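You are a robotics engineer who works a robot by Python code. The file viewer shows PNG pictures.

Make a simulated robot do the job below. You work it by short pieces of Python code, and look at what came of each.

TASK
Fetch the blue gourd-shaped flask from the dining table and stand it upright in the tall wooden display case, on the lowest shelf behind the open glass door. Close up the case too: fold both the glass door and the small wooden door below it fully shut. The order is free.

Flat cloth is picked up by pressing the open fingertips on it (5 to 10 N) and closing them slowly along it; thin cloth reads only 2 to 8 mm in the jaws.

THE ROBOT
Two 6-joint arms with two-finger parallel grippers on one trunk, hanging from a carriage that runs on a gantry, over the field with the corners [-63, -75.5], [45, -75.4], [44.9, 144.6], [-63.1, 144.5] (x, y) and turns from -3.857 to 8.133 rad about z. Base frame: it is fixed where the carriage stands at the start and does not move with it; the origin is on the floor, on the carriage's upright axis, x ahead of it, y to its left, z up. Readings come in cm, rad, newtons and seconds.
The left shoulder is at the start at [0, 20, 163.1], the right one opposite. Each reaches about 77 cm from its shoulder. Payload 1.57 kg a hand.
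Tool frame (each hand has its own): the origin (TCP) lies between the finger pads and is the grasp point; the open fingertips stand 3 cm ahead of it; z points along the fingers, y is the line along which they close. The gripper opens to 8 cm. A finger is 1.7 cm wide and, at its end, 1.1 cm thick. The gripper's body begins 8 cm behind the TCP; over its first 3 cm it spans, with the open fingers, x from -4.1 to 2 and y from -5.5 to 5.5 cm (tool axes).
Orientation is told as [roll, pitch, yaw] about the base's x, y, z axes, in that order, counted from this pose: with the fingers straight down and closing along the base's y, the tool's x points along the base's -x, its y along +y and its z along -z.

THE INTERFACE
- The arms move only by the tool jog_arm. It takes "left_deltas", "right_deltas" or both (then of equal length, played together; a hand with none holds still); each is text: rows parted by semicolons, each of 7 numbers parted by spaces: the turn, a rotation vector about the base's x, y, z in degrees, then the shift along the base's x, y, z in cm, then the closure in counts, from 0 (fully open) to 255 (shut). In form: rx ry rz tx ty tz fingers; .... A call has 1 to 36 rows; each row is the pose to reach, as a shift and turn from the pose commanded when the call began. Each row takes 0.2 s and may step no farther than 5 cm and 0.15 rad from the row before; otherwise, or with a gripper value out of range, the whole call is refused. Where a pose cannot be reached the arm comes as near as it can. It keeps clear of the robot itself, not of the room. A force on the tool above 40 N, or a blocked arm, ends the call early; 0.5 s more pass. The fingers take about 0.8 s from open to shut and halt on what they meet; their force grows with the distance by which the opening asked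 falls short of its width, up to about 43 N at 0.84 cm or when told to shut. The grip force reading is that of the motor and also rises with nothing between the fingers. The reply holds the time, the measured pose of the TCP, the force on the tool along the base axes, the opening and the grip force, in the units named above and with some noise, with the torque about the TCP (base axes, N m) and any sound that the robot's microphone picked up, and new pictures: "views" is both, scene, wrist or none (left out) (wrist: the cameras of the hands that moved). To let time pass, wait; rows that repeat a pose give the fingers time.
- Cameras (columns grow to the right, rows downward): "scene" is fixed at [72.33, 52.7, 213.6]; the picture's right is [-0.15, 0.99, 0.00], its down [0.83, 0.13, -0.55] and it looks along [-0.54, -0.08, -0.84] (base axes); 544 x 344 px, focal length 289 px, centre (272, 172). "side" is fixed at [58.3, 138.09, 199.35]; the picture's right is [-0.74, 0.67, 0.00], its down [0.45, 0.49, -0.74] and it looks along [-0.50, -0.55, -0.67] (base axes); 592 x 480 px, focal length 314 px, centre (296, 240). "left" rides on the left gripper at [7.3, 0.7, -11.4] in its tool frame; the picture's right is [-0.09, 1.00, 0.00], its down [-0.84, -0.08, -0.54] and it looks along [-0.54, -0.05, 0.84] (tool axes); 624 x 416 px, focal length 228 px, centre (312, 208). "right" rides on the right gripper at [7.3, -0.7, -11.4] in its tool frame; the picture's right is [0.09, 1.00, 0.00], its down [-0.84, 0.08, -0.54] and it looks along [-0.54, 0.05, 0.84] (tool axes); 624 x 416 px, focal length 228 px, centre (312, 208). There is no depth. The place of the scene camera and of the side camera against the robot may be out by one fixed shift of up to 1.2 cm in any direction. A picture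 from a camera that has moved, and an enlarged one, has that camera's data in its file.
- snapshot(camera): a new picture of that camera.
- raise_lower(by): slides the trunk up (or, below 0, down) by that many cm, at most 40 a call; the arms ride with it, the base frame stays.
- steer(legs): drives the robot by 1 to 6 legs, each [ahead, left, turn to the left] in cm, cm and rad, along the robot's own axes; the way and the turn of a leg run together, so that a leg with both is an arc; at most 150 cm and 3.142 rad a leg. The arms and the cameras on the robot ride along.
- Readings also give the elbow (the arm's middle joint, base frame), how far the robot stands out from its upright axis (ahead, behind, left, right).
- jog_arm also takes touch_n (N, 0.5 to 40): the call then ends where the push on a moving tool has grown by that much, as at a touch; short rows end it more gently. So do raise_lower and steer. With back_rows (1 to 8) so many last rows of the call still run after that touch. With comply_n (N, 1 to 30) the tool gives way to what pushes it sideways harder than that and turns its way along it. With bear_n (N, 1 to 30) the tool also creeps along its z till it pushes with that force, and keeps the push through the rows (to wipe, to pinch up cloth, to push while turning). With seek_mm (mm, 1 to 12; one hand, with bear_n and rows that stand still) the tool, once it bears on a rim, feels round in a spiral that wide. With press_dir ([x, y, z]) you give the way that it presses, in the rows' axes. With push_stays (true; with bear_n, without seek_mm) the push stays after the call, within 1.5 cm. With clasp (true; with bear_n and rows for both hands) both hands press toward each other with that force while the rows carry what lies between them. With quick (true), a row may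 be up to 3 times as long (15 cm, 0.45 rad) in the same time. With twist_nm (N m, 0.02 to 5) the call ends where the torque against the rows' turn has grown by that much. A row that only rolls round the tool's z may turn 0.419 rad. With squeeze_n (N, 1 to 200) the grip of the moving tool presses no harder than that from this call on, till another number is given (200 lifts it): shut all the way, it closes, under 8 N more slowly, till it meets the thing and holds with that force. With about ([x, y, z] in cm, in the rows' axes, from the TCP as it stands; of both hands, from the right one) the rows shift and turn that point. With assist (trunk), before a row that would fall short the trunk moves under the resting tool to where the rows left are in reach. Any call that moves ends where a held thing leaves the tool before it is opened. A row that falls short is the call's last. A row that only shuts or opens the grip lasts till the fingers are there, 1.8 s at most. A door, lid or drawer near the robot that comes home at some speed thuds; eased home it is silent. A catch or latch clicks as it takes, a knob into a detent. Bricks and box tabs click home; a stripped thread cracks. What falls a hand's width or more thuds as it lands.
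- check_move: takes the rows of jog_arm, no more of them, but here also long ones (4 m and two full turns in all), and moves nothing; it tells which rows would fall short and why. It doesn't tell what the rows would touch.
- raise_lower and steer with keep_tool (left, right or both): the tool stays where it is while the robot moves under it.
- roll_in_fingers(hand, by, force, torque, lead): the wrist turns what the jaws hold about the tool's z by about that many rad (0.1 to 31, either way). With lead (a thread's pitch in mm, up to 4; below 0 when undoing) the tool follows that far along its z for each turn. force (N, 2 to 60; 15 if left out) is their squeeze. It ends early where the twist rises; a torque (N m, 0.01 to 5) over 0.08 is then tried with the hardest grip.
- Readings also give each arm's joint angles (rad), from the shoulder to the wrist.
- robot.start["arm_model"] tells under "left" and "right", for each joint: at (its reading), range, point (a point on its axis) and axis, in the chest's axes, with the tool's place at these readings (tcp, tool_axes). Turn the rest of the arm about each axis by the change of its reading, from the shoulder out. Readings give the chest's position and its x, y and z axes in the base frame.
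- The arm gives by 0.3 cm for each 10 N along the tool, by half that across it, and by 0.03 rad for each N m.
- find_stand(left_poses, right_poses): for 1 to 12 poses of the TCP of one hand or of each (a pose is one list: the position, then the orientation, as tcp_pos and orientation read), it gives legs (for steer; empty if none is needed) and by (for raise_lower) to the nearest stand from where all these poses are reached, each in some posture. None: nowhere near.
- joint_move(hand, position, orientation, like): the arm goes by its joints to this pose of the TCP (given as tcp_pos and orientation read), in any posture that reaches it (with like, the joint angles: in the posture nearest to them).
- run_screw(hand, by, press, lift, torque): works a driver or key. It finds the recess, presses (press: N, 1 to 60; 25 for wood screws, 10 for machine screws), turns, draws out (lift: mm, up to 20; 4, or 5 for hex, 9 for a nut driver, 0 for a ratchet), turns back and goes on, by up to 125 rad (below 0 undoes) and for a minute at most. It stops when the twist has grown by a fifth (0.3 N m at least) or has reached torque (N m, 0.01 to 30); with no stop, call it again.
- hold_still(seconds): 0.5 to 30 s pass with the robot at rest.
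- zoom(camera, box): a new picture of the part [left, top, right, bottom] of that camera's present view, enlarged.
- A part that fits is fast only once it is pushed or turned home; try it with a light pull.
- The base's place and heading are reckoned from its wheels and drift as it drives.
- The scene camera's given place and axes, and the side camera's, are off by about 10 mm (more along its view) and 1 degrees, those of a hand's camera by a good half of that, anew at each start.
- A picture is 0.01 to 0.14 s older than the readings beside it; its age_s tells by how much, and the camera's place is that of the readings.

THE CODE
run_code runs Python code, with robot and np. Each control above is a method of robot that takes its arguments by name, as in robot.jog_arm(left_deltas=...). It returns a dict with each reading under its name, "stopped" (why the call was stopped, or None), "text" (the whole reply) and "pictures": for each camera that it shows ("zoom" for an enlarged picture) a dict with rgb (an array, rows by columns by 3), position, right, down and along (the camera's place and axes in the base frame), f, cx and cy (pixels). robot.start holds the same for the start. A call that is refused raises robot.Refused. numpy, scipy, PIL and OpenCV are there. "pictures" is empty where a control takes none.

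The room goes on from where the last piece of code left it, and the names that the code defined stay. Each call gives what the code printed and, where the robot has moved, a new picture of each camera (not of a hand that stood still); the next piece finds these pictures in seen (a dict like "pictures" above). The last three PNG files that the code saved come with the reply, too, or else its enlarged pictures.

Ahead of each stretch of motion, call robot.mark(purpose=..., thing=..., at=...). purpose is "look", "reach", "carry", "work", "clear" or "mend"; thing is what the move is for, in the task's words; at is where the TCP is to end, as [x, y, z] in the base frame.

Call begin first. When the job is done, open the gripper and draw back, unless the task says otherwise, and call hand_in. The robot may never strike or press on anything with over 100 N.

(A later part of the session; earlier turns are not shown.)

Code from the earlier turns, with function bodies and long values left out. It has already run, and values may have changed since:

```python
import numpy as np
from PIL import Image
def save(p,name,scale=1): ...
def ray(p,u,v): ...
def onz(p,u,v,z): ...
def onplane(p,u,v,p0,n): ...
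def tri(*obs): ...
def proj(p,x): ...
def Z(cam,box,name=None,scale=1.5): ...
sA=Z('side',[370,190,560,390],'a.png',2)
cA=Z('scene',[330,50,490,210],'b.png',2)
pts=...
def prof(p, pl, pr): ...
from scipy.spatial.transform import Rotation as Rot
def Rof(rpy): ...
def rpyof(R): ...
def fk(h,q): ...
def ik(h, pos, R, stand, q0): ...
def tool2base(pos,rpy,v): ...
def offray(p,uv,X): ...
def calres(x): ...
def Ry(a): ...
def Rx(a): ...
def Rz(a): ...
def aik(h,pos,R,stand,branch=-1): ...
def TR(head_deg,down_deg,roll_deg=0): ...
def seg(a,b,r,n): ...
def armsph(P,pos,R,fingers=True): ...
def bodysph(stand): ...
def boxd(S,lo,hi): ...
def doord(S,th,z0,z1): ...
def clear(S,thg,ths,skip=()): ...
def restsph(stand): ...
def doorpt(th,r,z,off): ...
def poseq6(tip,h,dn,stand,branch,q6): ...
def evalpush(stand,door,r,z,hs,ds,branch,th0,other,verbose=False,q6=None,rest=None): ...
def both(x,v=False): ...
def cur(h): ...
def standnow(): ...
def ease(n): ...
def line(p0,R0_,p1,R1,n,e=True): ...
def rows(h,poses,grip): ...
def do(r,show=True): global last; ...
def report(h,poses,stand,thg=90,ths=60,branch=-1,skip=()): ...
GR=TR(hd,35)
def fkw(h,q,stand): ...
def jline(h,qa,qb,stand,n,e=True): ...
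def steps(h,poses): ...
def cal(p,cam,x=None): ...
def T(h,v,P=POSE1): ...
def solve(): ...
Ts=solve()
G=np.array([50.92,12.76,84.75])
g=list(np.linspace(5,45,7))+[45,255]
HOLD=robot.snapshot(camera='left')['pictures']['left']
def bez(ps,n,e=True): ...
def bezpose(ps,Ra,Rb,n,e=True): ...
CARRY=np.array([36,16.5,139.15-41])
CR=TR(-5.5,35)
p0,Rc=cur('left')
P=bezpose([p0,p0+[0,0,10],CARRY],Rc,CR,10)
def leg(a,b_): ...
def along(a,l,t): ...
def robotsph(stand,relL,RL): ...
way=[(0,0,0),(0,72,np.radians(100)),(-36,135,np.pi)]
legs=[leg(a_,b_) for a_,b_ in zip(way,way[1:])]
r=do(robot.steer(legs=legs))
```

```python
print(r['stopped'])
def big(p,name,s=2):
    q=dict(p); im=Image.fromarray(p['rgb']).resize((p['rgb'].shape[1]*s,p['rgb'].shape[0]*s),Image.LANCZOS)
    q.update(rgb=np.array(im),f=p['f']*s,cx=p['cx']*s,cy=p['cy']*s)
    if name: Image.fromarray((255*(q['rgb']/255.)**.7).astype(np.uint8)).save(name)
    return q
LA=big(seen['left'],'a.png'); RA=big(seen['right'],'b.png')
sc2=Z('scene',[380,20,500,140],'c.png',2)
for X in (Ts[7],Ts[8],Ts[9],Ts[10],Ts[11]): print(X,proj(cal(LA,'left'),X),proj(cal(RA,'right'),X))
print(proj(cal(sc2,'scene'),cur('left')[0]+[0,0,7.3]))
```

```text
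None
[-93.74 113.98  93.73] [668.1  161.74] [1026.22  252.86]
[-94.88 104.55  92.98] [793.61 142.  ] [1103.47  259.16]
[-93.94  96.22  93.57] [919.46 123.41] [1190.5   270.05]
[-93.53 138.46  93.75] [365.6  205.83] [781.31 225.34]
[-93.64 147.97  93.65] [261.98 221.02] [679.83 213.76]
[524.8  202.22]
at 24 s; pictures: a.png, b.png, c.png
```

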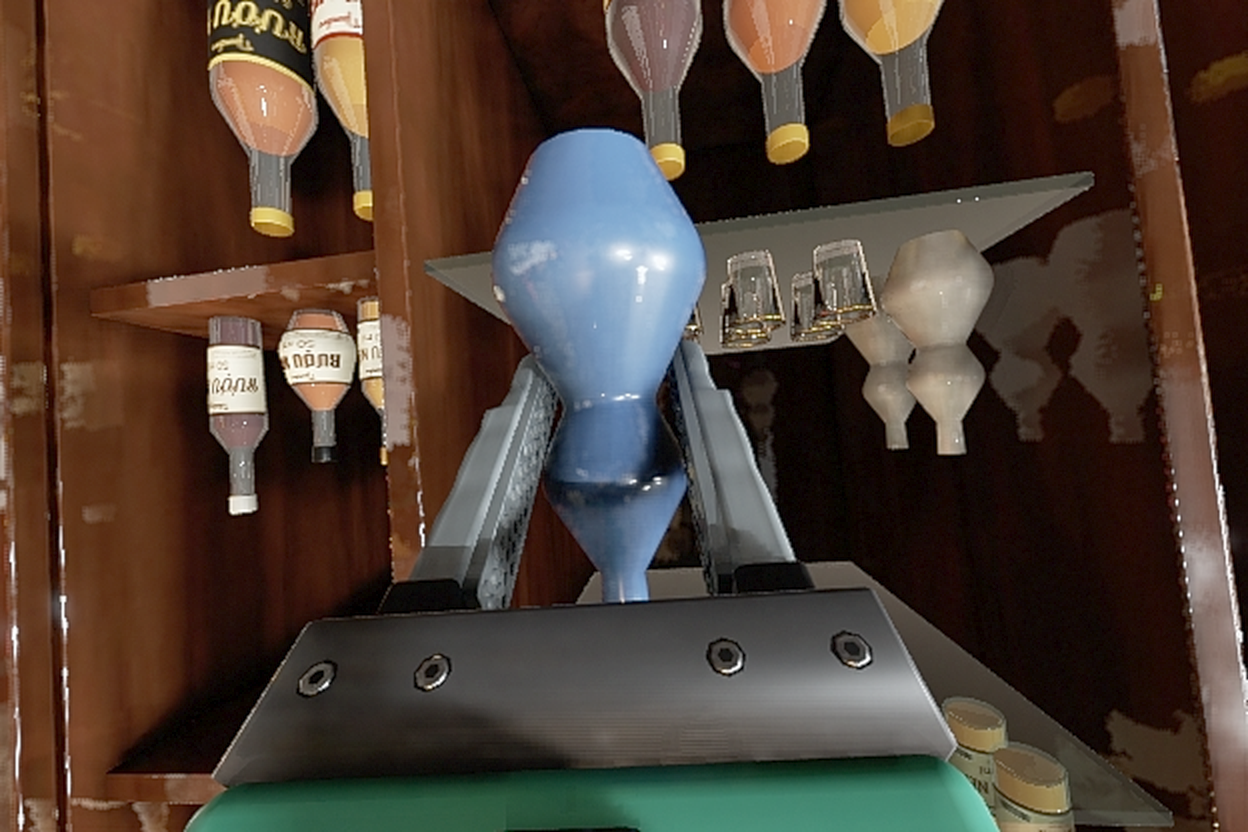

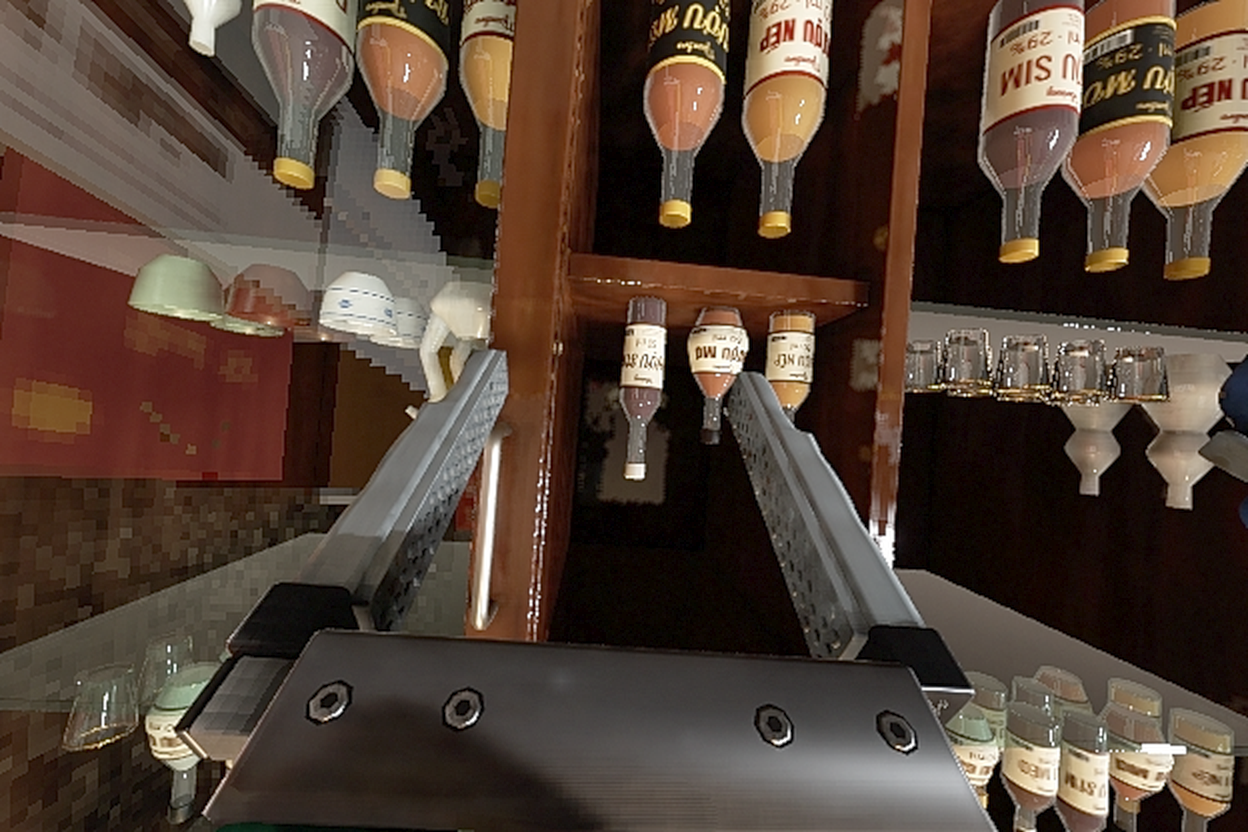

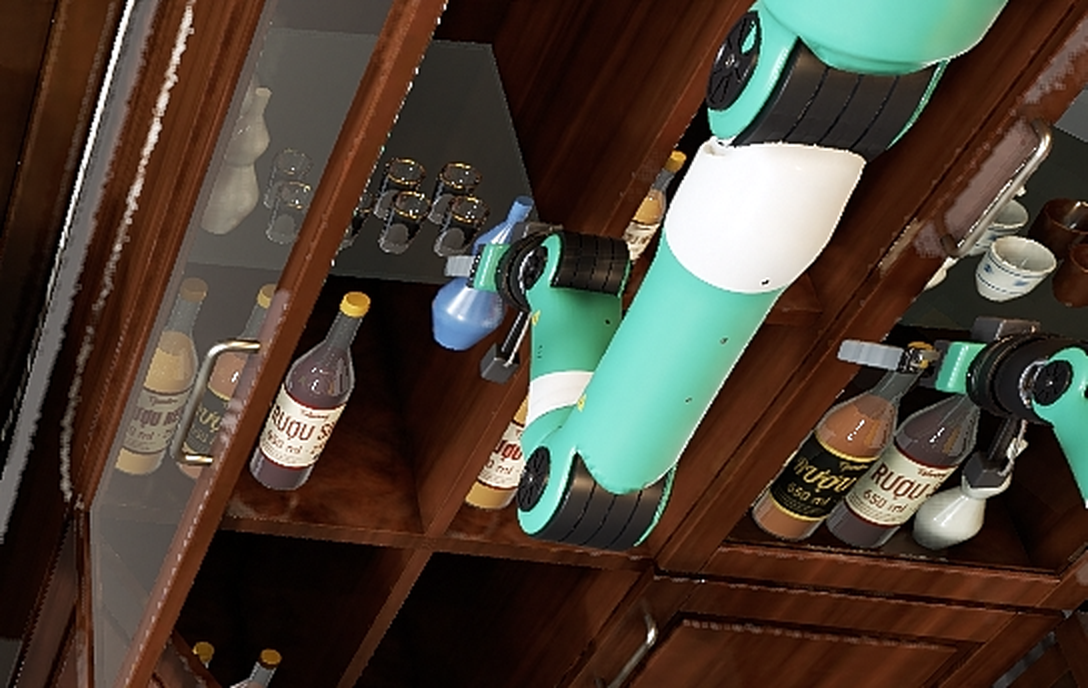

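```python
LAc,RAc=cal(LA,'left'),cal(RA,'right')
for n_,a_,b_ in (('b3',(668,167),(1019,255)),('b2',(788,151),(1106,264)),('b1',(911,131),(1186,271)),('m2',(272,227),(675,219)),('white cap',(243,509),(635,476)),('gourd top',(951,452),(1179,506))):
    print(n_,*tri((LAc,*a_),(RAc,*b_)))
robot.mark(purpose='carry',thing='blue gourd-shaped flask',at=[-73.6,117,80.5])
r=do(robot.raise_lower(by=-32.5))
LB=big(robot.snapshot(camera='left')['pictures']['left'],'a.png'); RB=big(robot.snapshot(camera='right')['pictures']['right'],'b.png')
```

```text
b3 [-94.48 114.    93.68] [0.01, 0.01]
b2 [-94.15 105.18  93.89] [0.11, 0.11]
b1 [-94.    96.73  93.82] [0.14, 0.14]
m2 [-94.82 148.2   93.62] [0.01, 0.01]
white cap [-92.98 150.31 117.58] [0.13, 0.13]
gourd top [-93.35  96.74 116.9 ] [0.15, 0.15]
time_s: 29.2
left_tcp_pos: [-73.67, 117.06, 80.78]
left_orientation: [0.002, -0.957, 3.068]
left_wrist_force: [0.9, 0.2, -1.8]
left_moment: [-0.01, 0.01, 0.03]
left_opening: 4.04
left_finger_force: 12.4
left_joint angles: [-0.105, -0.302, 0.0, 2.089, -0.014, -0.827, 0.016]
left_elbow: [-31.56, 113.69, 91.93]
right_tcp_pos: [-66.38, 153.82, 80.57]
right_orientation: [0.003, -0.991, -3.13]
right_wrist_force: [0.5, 0.0, 0.7]
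right_moment: [-0.01, -0.01, -0.02]
right_opening: 7.98
right_finger_force: 0.1
right_joint angles: [0.014, -0.6, 0.0, 2.229, 0.019, -0.637, -0.021]
right_elbow: [-24.27, 154.18, 94.98]
trunk travel left (down, up): [-21.5, 42.1]
robot x, y, heading: [-37.8, 134.25, -3.122]
stands out: [39.2, 20.0, 26.9, 26.4]
chest position: [-37.89, 134.16, 121.79]
chest axes: [[-0.9998, -0.0184, -0.0001], [0.0184, -0.9998, 0.0], [-0.0001, 0.0, 1.0]]
at 29 s; pictures: scene, right, left, side, a.png, b.png
```

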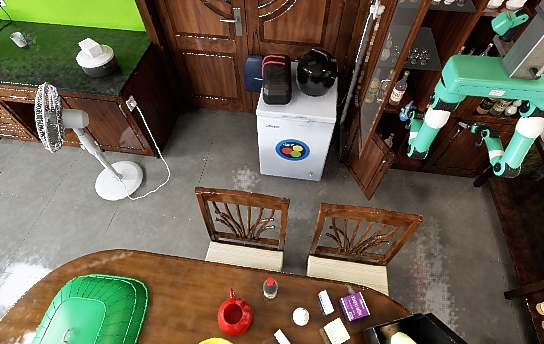

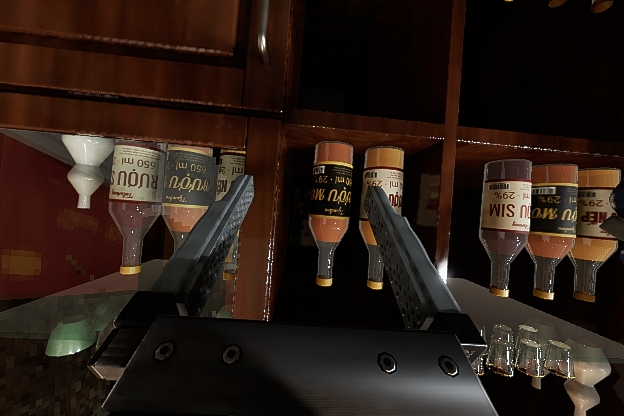

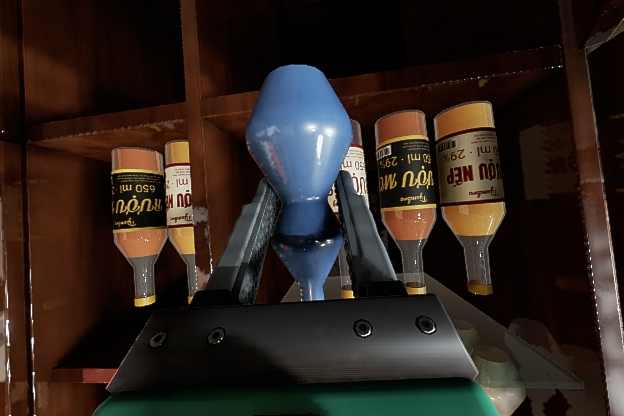

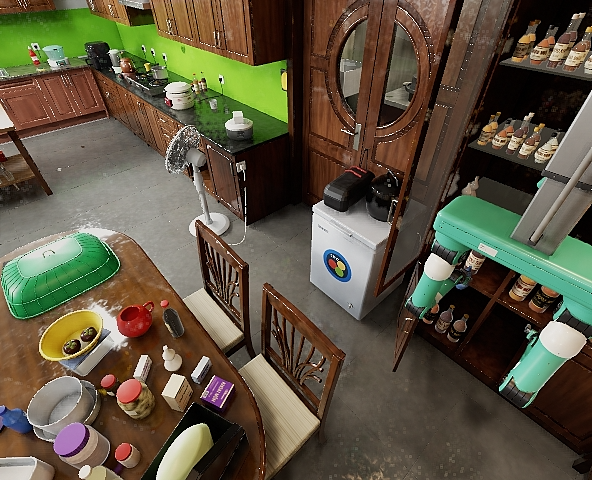

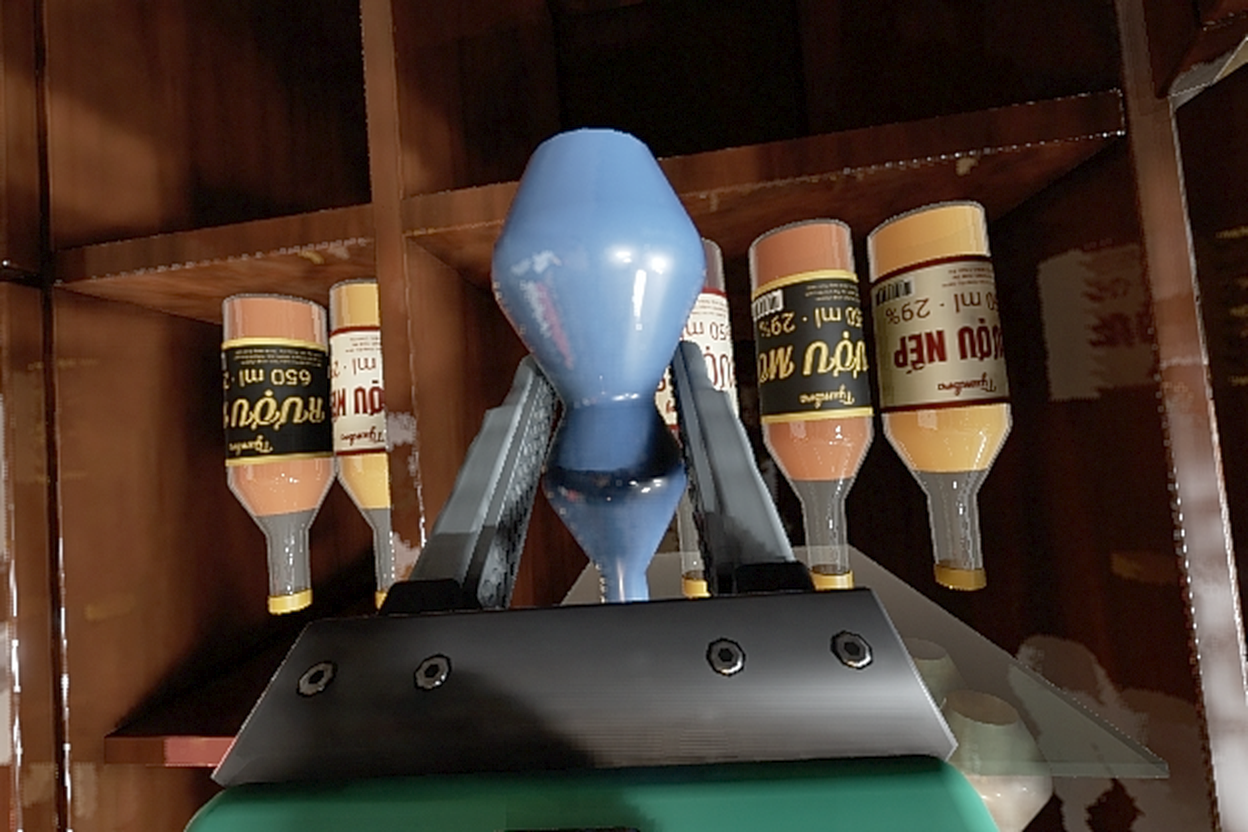

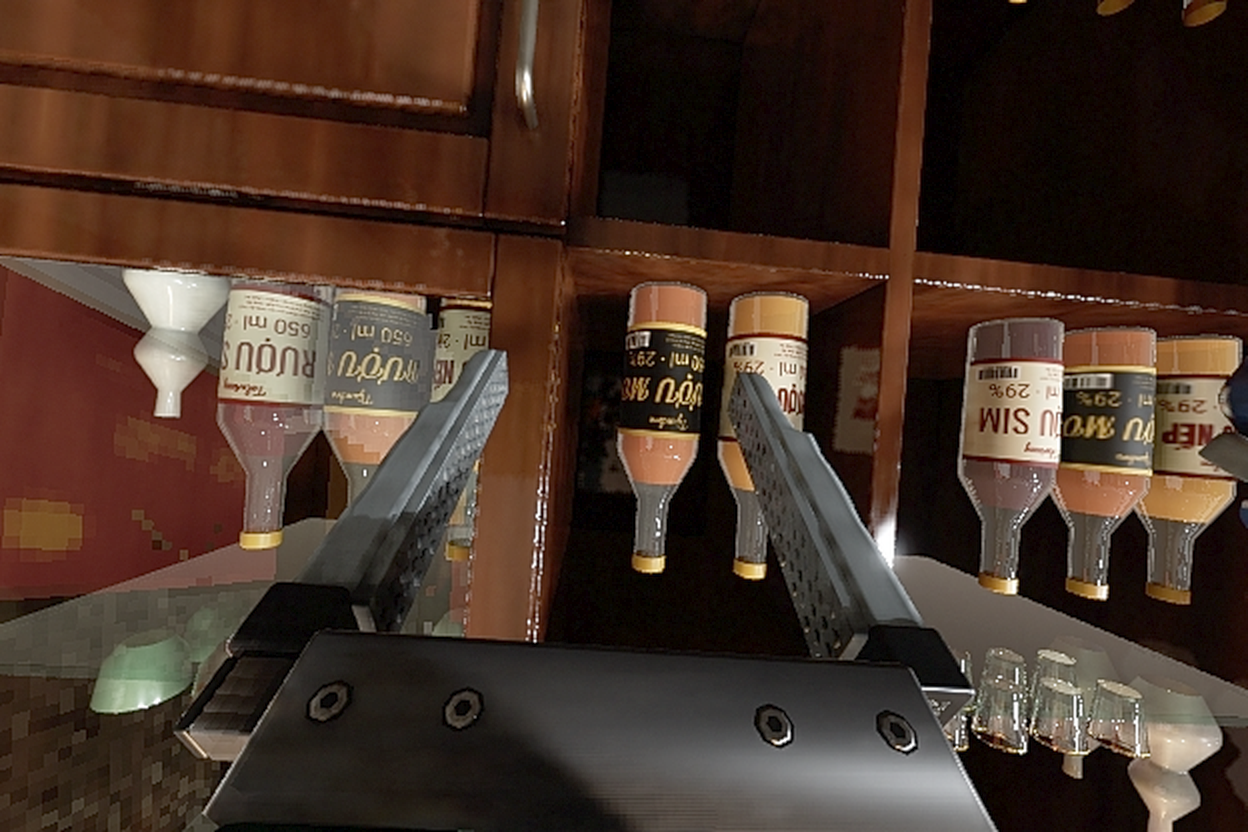

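```python
LBc,RBc=cal(LB,'left'),cal(RB,'right')
print('shelf top at divider inner',tri((LBc,405,235),(RBc,914,282)))
print('shelf top at divider outer',tri((LBc,374,240),(RBc,888,278)))
print('shelf bottom at divider',tri((LBc,403,198),(RBc,916,250)))
print('right door corner',tri((LBc,43,275),(RBc,563,228)))
for uv in ((1124,134),(1122,90),(1140,98),(1168,98),(1175,108)): print(uv,onplane(LBc,*uv,(-85,0,0),(1,0,0)))
print('bottle3 edges',onplane(RBc,964,420,(-94.4,0,0),(1,0,0)),'base front',onplane(RBc,1016,319,(-91.3,0,0),(1,0,0)))
o,d=ray(RBc,964,420); print('b3 radius',abs(np.cross(np.array([-94.48,114])-o[:2],d[:2]))/np.linalg.norm(d[:2]))
print('b2 base',onplane(LBc,800,219,(-90.8,0,0),(1,0,0)))
fl=Z('left',[220,50,380,310],'a.png',2)
hb=big(HOLD,'b.png')
p,R=cur('left')
FL=cal(fl,'left')
for dz in (-7.55,-4.0,-.15,2.15,5.3): print(dz,proj(FL,p+[0,0,dz]),proj(LBc,p+[0,0,dz]))
sd=Z('scene',[385,85,445,145],'c.png',2)
```

```text
shelf top at divider inner (array([-86.23, 130.74,  67.91]), [0.04, 0.04])
shelf top at divider outer (array([-86.24, 132.86,  67.87]), [0.1, 0.1])
shelf bottom at divider (array([-86.27, 130.76,  65.46]), [0.1, 0.1])
right door corner (array([-86.19, 157.89,  66.89]), [0.26, 0.26])
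(1124, 134) [-85.    91.84  68.62]
(1122, 90) [-85.    91.69  66.4 ]
(1140, 98) [-85.    90.95  66.94]
(1168, 98) [-85.    89.76  67.14]
(1175, 108) [-85.    89.52  67.69]
bottle3 edges [-94.4  118.85  77.65] base front [-91.3  117.21  68.35]
b3 radius 3.6249514064028254
b2 base [-90.8  105.8   68.26]
-7.55 [595.65 116.12] [582.27 172.51]
-4.0 [609.64 296.46] [591.01 285.25]
-0.15 [625.12 496.08] [600.7  410.05]
2.15 [634.53 617.39] [606.58 485.89]
5.3 [647.62 786.09] [614.76 591.35]
at 29 s; pictures: a.png, b.png, c.png
```

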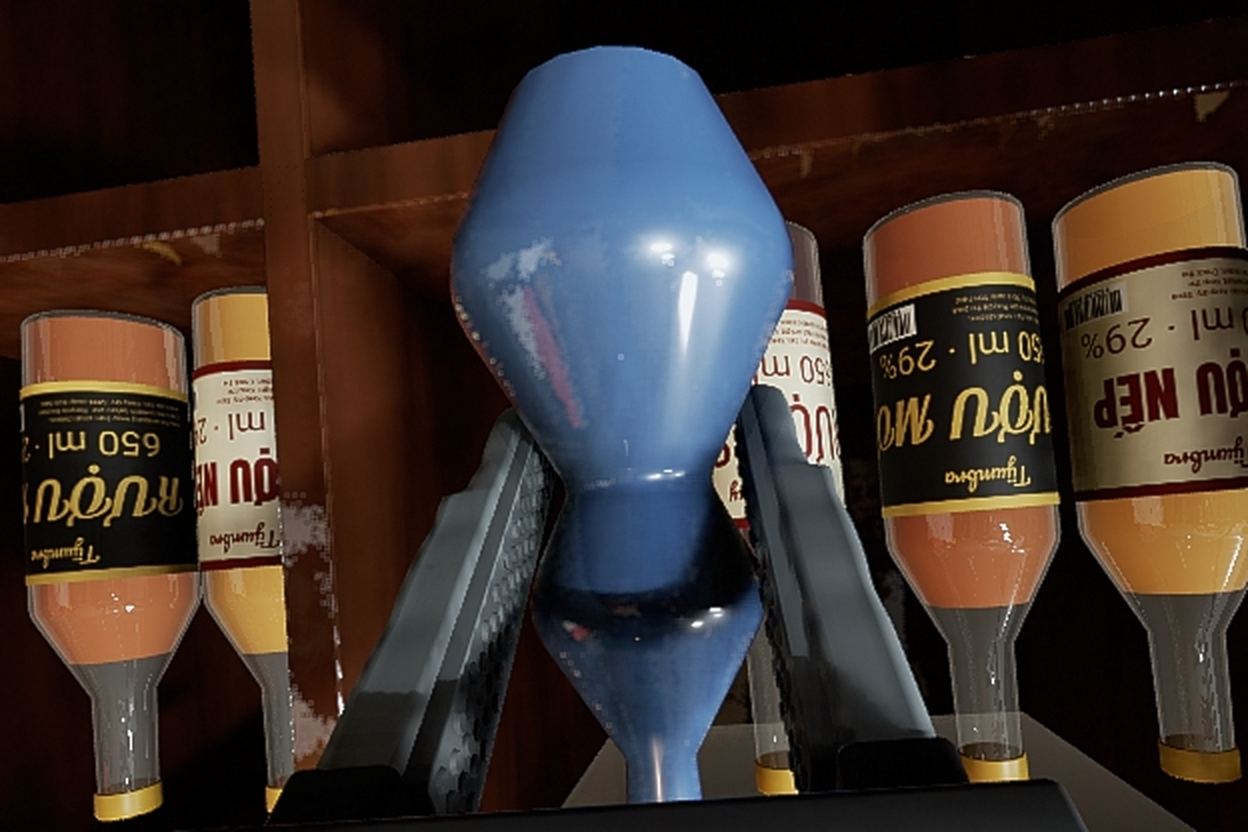

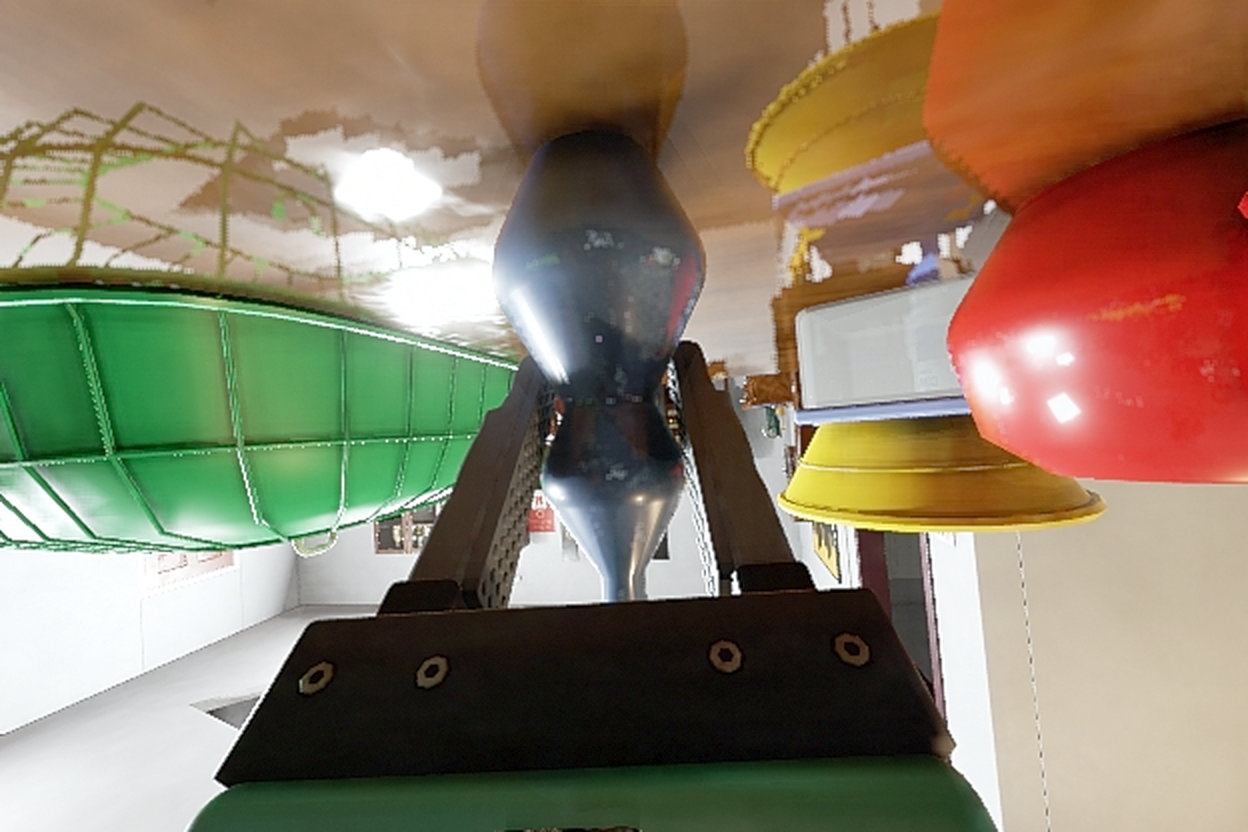

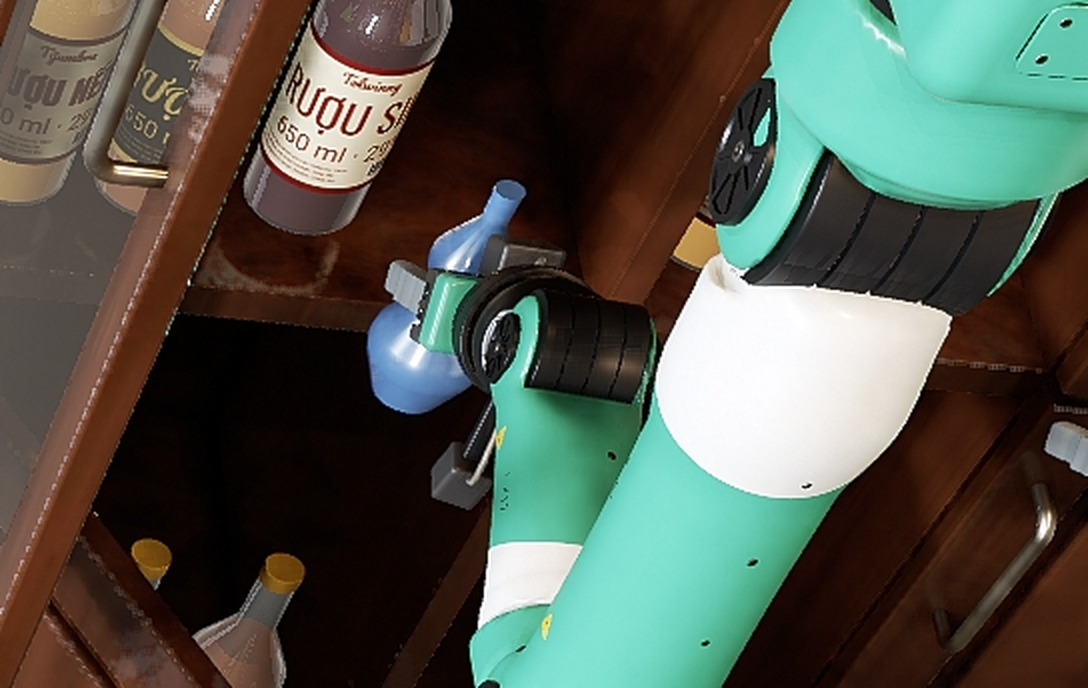

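```python
PLACE=np.array([-94.6,124.1,75.5]); PR_=TR(170.2,34.7)
p0,Rc=cur('left')
P=bezpose([p0,[-79,123,80.3],[-89,124.2,79.2],PLACE+[0,0,1.1]],Rc,PR_,12)
for p,R in P:
    q,Pj,ov,m=aik('left',p,R,standnow()); print(p,q,round(m,2),'flask-bottle %.1f'%(np.hypot(p[0]+94.5,p[1]-114)-3.65-3.2),'elb',Pj[1])
print(robot.check_move(left_deltas=rows('left',P,255))['text'])
robot.mark(purpose='carry',thing='blue gourd-shaped flask',at=PLACE.tolist())
r=do(robot.jog_arm(left_deltas=rows('left',P+[P[-1]]*0,255)))
a=Z('scene',[385,70,455,140],'a.png',2)
b=Z('right',[400,110,580,270],'b.png',2)
```

```text
[-74.53 117.94  80.7 ] [-0.14 -0.27  0.    2.06 -0.05 -0.84  0.06] 0.12 flask-bottle 13.5 elb [-32.7  113.6   91.71]
[-75.78 119.    80.58] [-0.18 -0.22  0.    2.02 -0.09 -0.84  0.1 ] 0.12 flask-bottle 12.5 elb [-34.09 113.64  91.52]
[-77.42 120.12  80.4 ] [-0.21 -0.16  0.    1.96 -0.11 -0.84  0.13] 0.12 flask-bottle 11.3 elb [-35.86 113.88  91.37]
[-79.4  121.18  80.17] [-0.23 -0.1   0.    1.88 -0.13 -0.83  0.15] 0.13 flask-bottle 9.9 elb [-37.93 114.3   91.32]
[-81.65 122.1   79.86] [-0.24 -0.02  0.    1.79 -0.13 -0.81  0.15] 0.15 flask-bottle 8.3 elb [-40.2  114.82  91.45]
[-84.03 122.84  79.48] [-0.24  0.06  0.    1.68 -0.12 -0.78  0.14] 0.18 flask-bottle 6.9 elb [-42.57 115.36  91.77]
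[-86.43 123.39  79.04] [-0.24  0.14  0.    1.55 -0.1  -0.74  0.13] 0.22 flask-bottle 5.5 elb [-44.95 115.85  92.29]
[-88.7  123.76  78.54] [-0.23  0.22  0.    1.42 -0.09 -0.69  0.1 ] 0.27 flask-bottle 4.5 elb [-47.23 116.26  92.99]
[-90.72 123.97  78.01] [-0.22  0.3   0.    1.29 -0.07 -0.62  0.08] 0.34 flask-bottle 3.8 elb [-49.35 116.57  93.82]
[-92.4  124.07  77.48] [-0.21  0.37  0.    1.16 -0.04 -0.56  0.05] 0.4 flask-bottle 3.4 elb [-51.22 116.8   94.71]
[-93.7  124.1   76.99] [-0.2   0.43  0.    1.04 -0.02 -0.5   0.03] 0.46 flask-bottle 3.3 elb [-52.79 116.96  95.58]
[-94.6 124.1  76.6] [-0.19  0.47  0.    0.95 -0.   -0.45  0.  ] 0.51 flask-bottle 3.3 elb [-53.99 117.07  96.33]
every row is in reach
time_s: 32.2
left_tcp_pos: [-94.61, 123.98, 76.3]
left_orientation: [-0.001, -0.963, 2.973]
left_wrist_force: [-1.7, 0.0, -2.2]
left_moment: [0.0, -0.02, -0.02]
left_opening: 4.04
left_finger_force: 12.8
left_joint angles: [-0.188, 0.475, 0.0, 0.93, 0.0, -0.44, 0.0]
left_elbow: [-54.04, 117.14, 96.51]
right_tcp_pos: [-66.24, 153.68, 80.77]
right_orientation: [0.003, -0.991, -3.13]
right_wrist_force: [-0.4, 0.0, 0.0]
right_moment: [0.02, 0.01, 0.01]
right_opening: 7.98
right_finger_force: 0.1
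right_joint angles: [0.014, -0.602, 0.0, 2.229, 0.019, -0.635, -0.019]
right_elbow: [-24.11, 154.32, 94.87]
left joints allow a turn about the tool's z of: [2.967, -2.967]
trunk travel left (down, up): [-21.5, 42.1]
robot x, y, heading: [-37.79, 134.25, -3.122]
stands out: [60.3, 20.1, 27.3, 26.4]
chest position: [-37.88, 134.16, 121.79]
chest axes: [[-0.9998, -0.0184, -0.0001], [0.0184, -0.9998, 0.0], [-0.0001, 0.0, 1.0]]
at 32 s; pictures: scene, left, side, a.png, b.png
```

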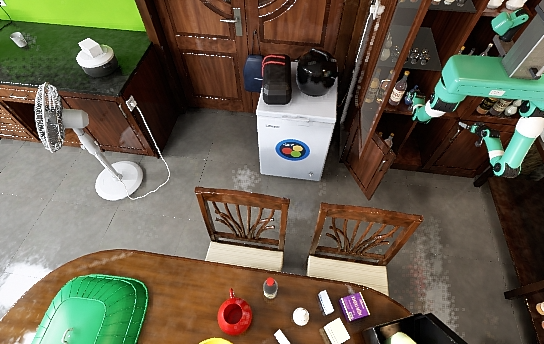

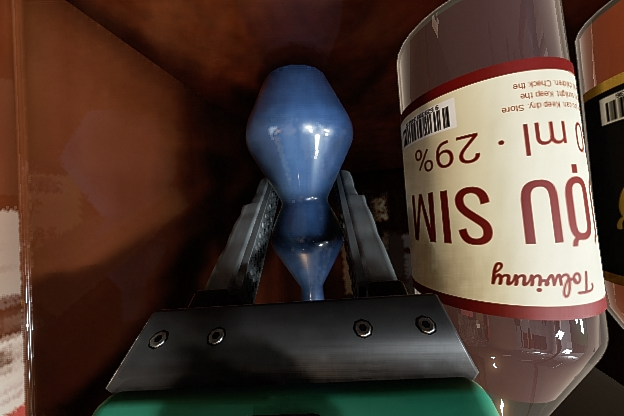

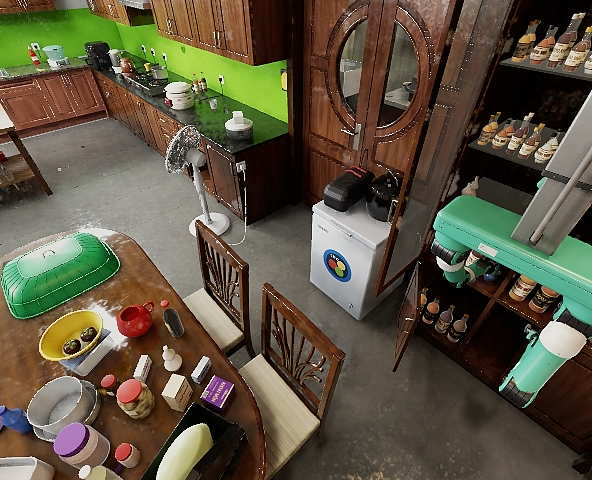

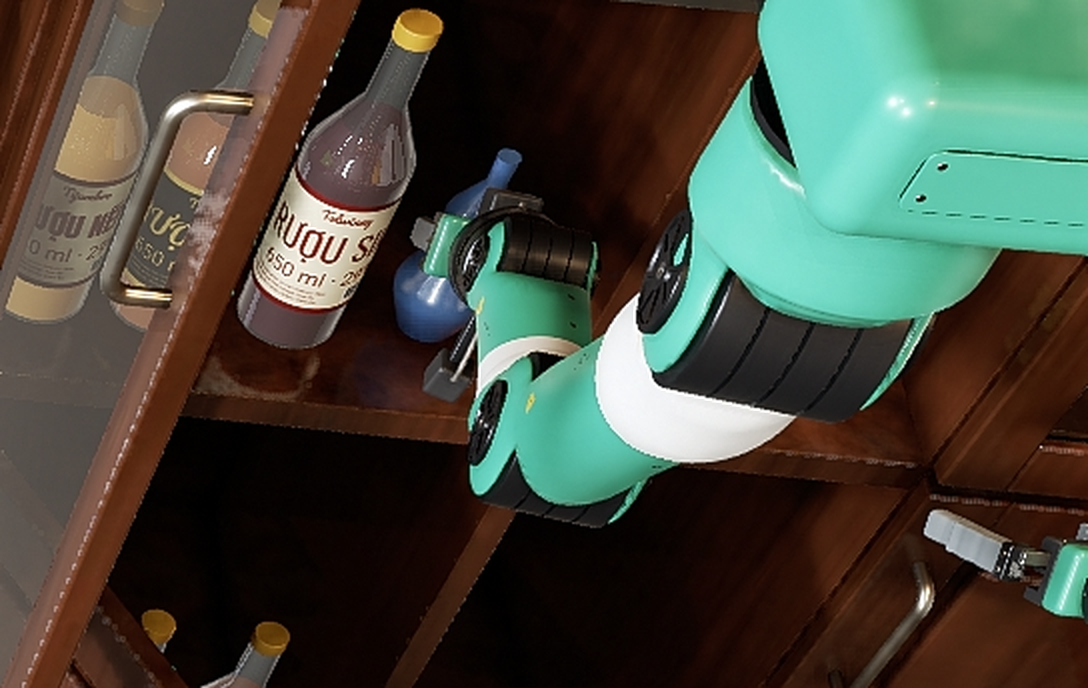

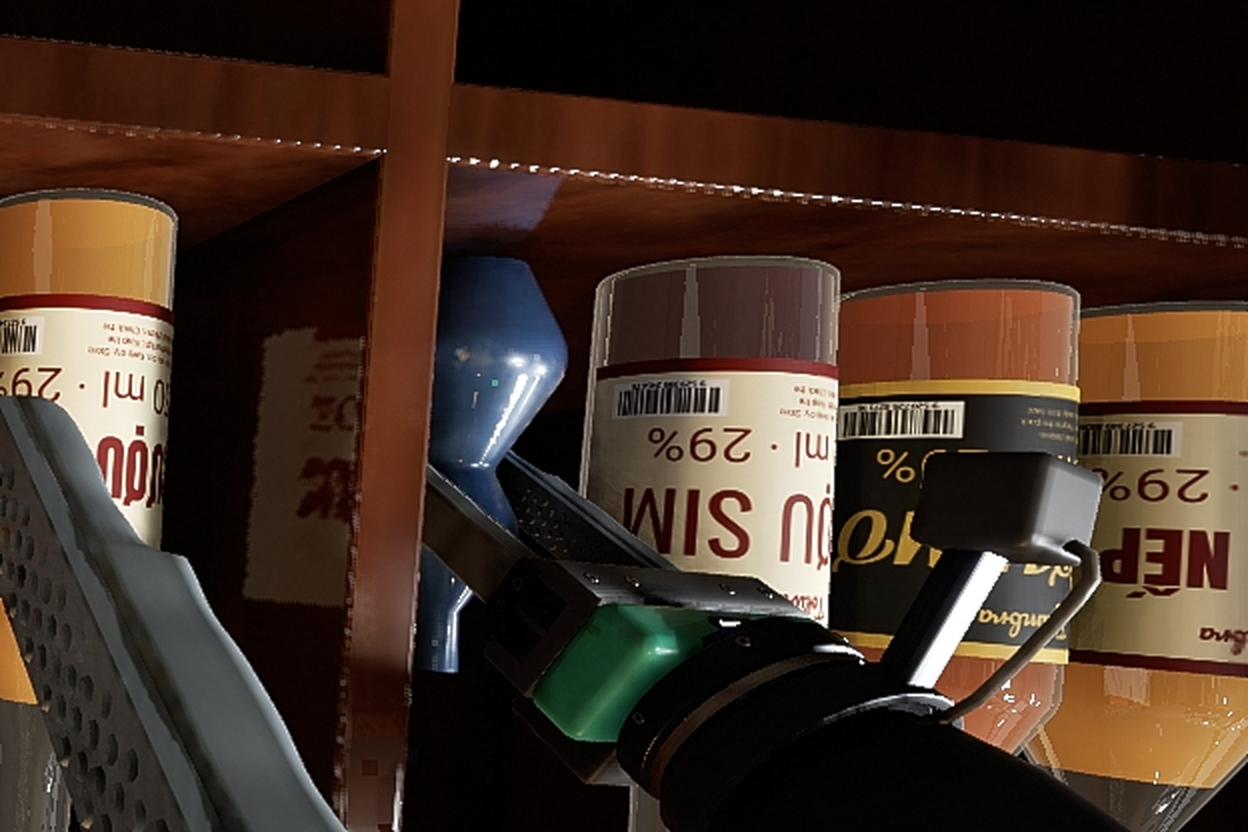

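```python
robot.mark(purpose='carry',thing='blue gourd-shaped flask',at=PLACE.tolist())
r=do(robot.jog_arm(left_deltas='; '.join('0 0 0 0 0 %.2f 255'%(-z) for z in (.25,.45,.6,.75,.9,1.05,1.2,1.35,1.5)),touch_n=2.5))
b=Z('right',[420,120,520,250],'b.png',2)
```

```text
time_s: 33.8
left_tcp_pos: [-94.71, 124.07, 75.72]
left_orientation: [-0.001, -0.964, 2.973]
left_wrist_force: [-0.9, -0.1, -1.6]
left_moment: [-0.01, 0.04, -0.07]
left_opening: 4.04
left_finger_force: 13.3
left_joint angles: [-0.19, 0.478, 0.0, 0.909, 0.0, -0.422, 0.002]
left_elbow: [-54.44, 117.49, 96.39]
right_tcp_pos: [-66.26, 153.68, 80.77]
right_orientation: [0.004, -0.991, -3.13]
right_wrist_force: [-0.4, 0.6, 0.4]
right_moment: [0.01, -0.01, -0.03]
right_opening: 7.98
right_finger_force: 0.0
right_joint angles: [0.014, -0.604, 0.0, 2.241, 0.019, -0.646, -0.019]
right_elbow: [-23.69, 154.24, 94.63]
left joints allow a turn about the tool's z of: [2.967, -2.967]
trunk travel left (down, up): [-21.5, 42.1]
robot x, y, heading: [-37.8, 134.25, -3.122]
stands out: [60.3, 20.1, 27.3, 26.4]
chest position: [-37.86, 134.06, 121.43]
chest axes: [[-0.9998, -0.0184, 0.0], [0.0184, -0.9998, 0.0], [0.0, 0.0, 1.0]]
stopped in row 6 (left hand): the force on the tool changed by as much as was asked; the commanded pose now lies on the row's line, as far along as the tool got
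at 34 s; pictures: scene, left, side, b.png
```

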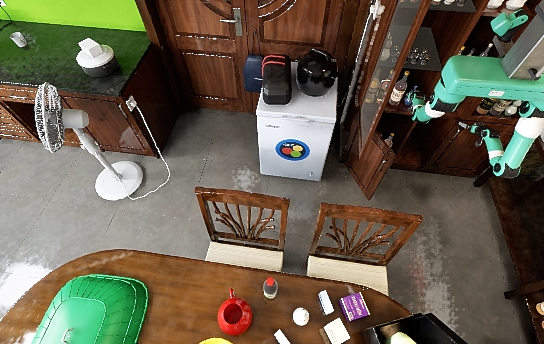

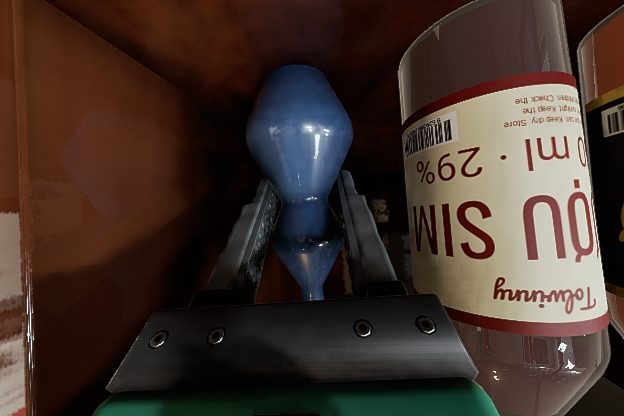

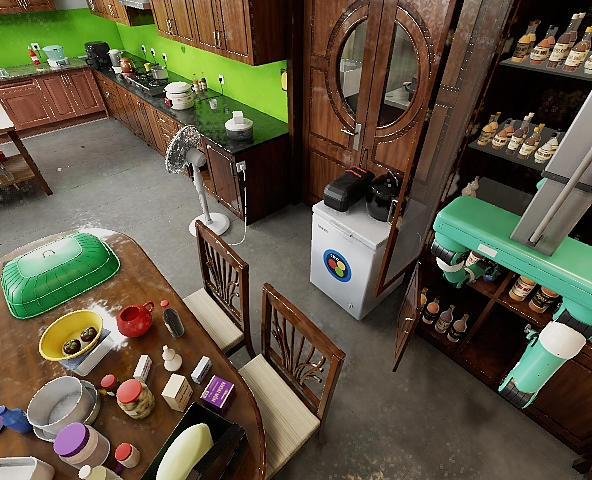

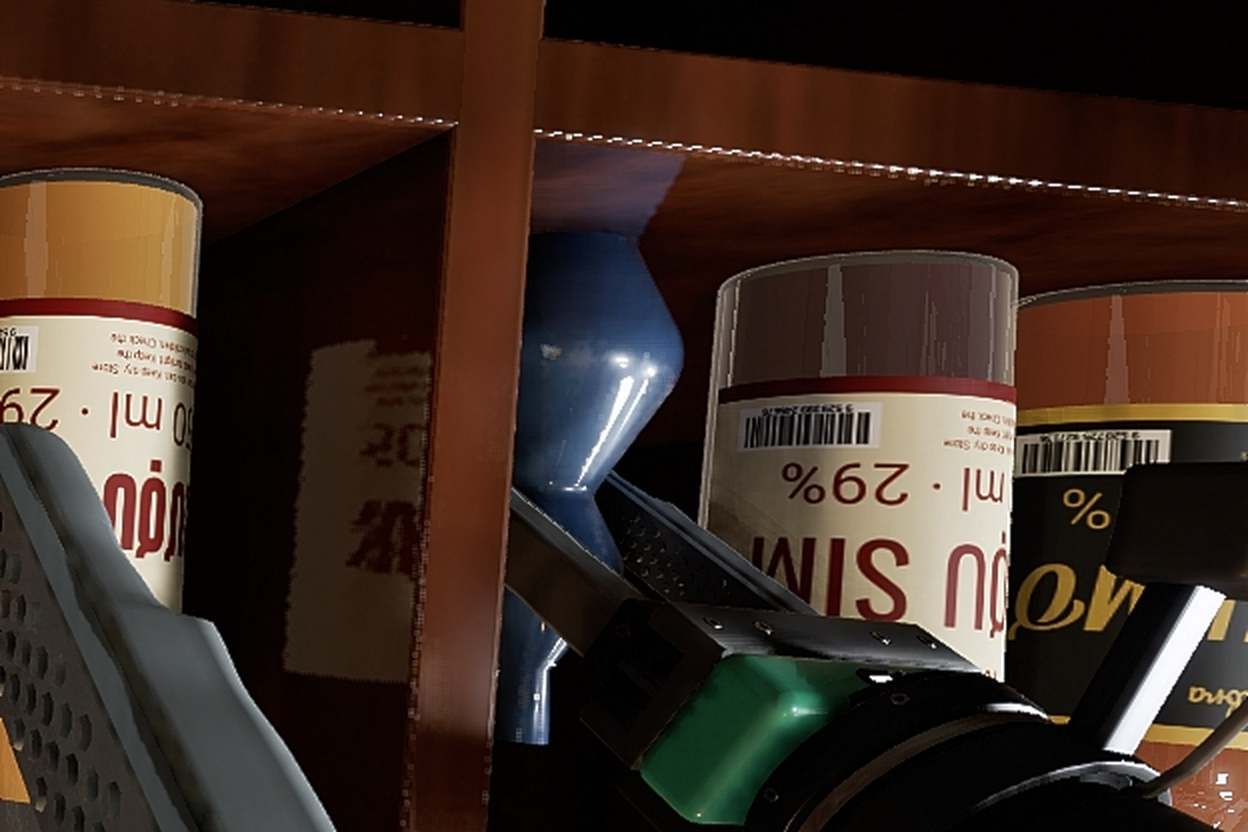

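```python
for k,(a_,b_) in pts.items(): print(k,*tri((cal(sA,'side'),*a_),(cal(cA,'scene'),*b_)))
d1=Z('side',[372,245,442,380],'a.png',2)
d2=Z('scene',[338,95,408,205],'b.png',2)
d3=Z('side',[370,170,440,305],'c.png',2)
```

```text
glass door bottom free corner [-40.35  89.94  67.77] [0.07, 0.07]
small door top free corner [-45.7  111.62  67.99] [0.08, 0.08]
small door bottom free [-46.2  111.49   8.55] [0.1, 0.1]
shelf/divider junction [-85.04 131.71  67.65] [0.09, 0.09]
right junction [-84.36 157.35  67.76] [0.03, 0.03]
bottle3 cap [-93.74 113.98  93.73] [0.11, 0.11]
bottle2 cap [-94.88 104.55  92.98] [0.19, 0.19]
bottle1 cap [-93.94  96.22  93.57] [0.14, 0.14]
mid cap1 [-93.53 138.46  93.75] [0.02, 0.02]
mid cap2 [-93.64 147.97  93.65] [0.01, 0.01]
glass handle top [-42.34  85.64 125.49] [0.12, 0.12]
glass handle bottom [-41.28  86.26 115.11] [0.21, 0.21]
small handle top [-45.85 106.82  60.64] [0.02, 0.02]
small handle bot [-45.91 106.75  49.94] [0.17, 0.17]
hinge shelf [-83.22  89.62  68.32] [0.1, 0.1]
right door handle top [-81.71 159.65  61.78] [0.3, 0.3]
freezer tap [-59.28  63.38  15.71] [0.31, 0.31]
freezer corner [-60.77  72.22  76.18] [0.05, 0.05]
freezer bottom [-61.36  71.74   4.43] [0.23, 0.23]
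bottom mid right [-84.04 156.45  11.3 ] [0.22, 0.22]
at 34 s; pictures: a.png, b.png, c.png
```

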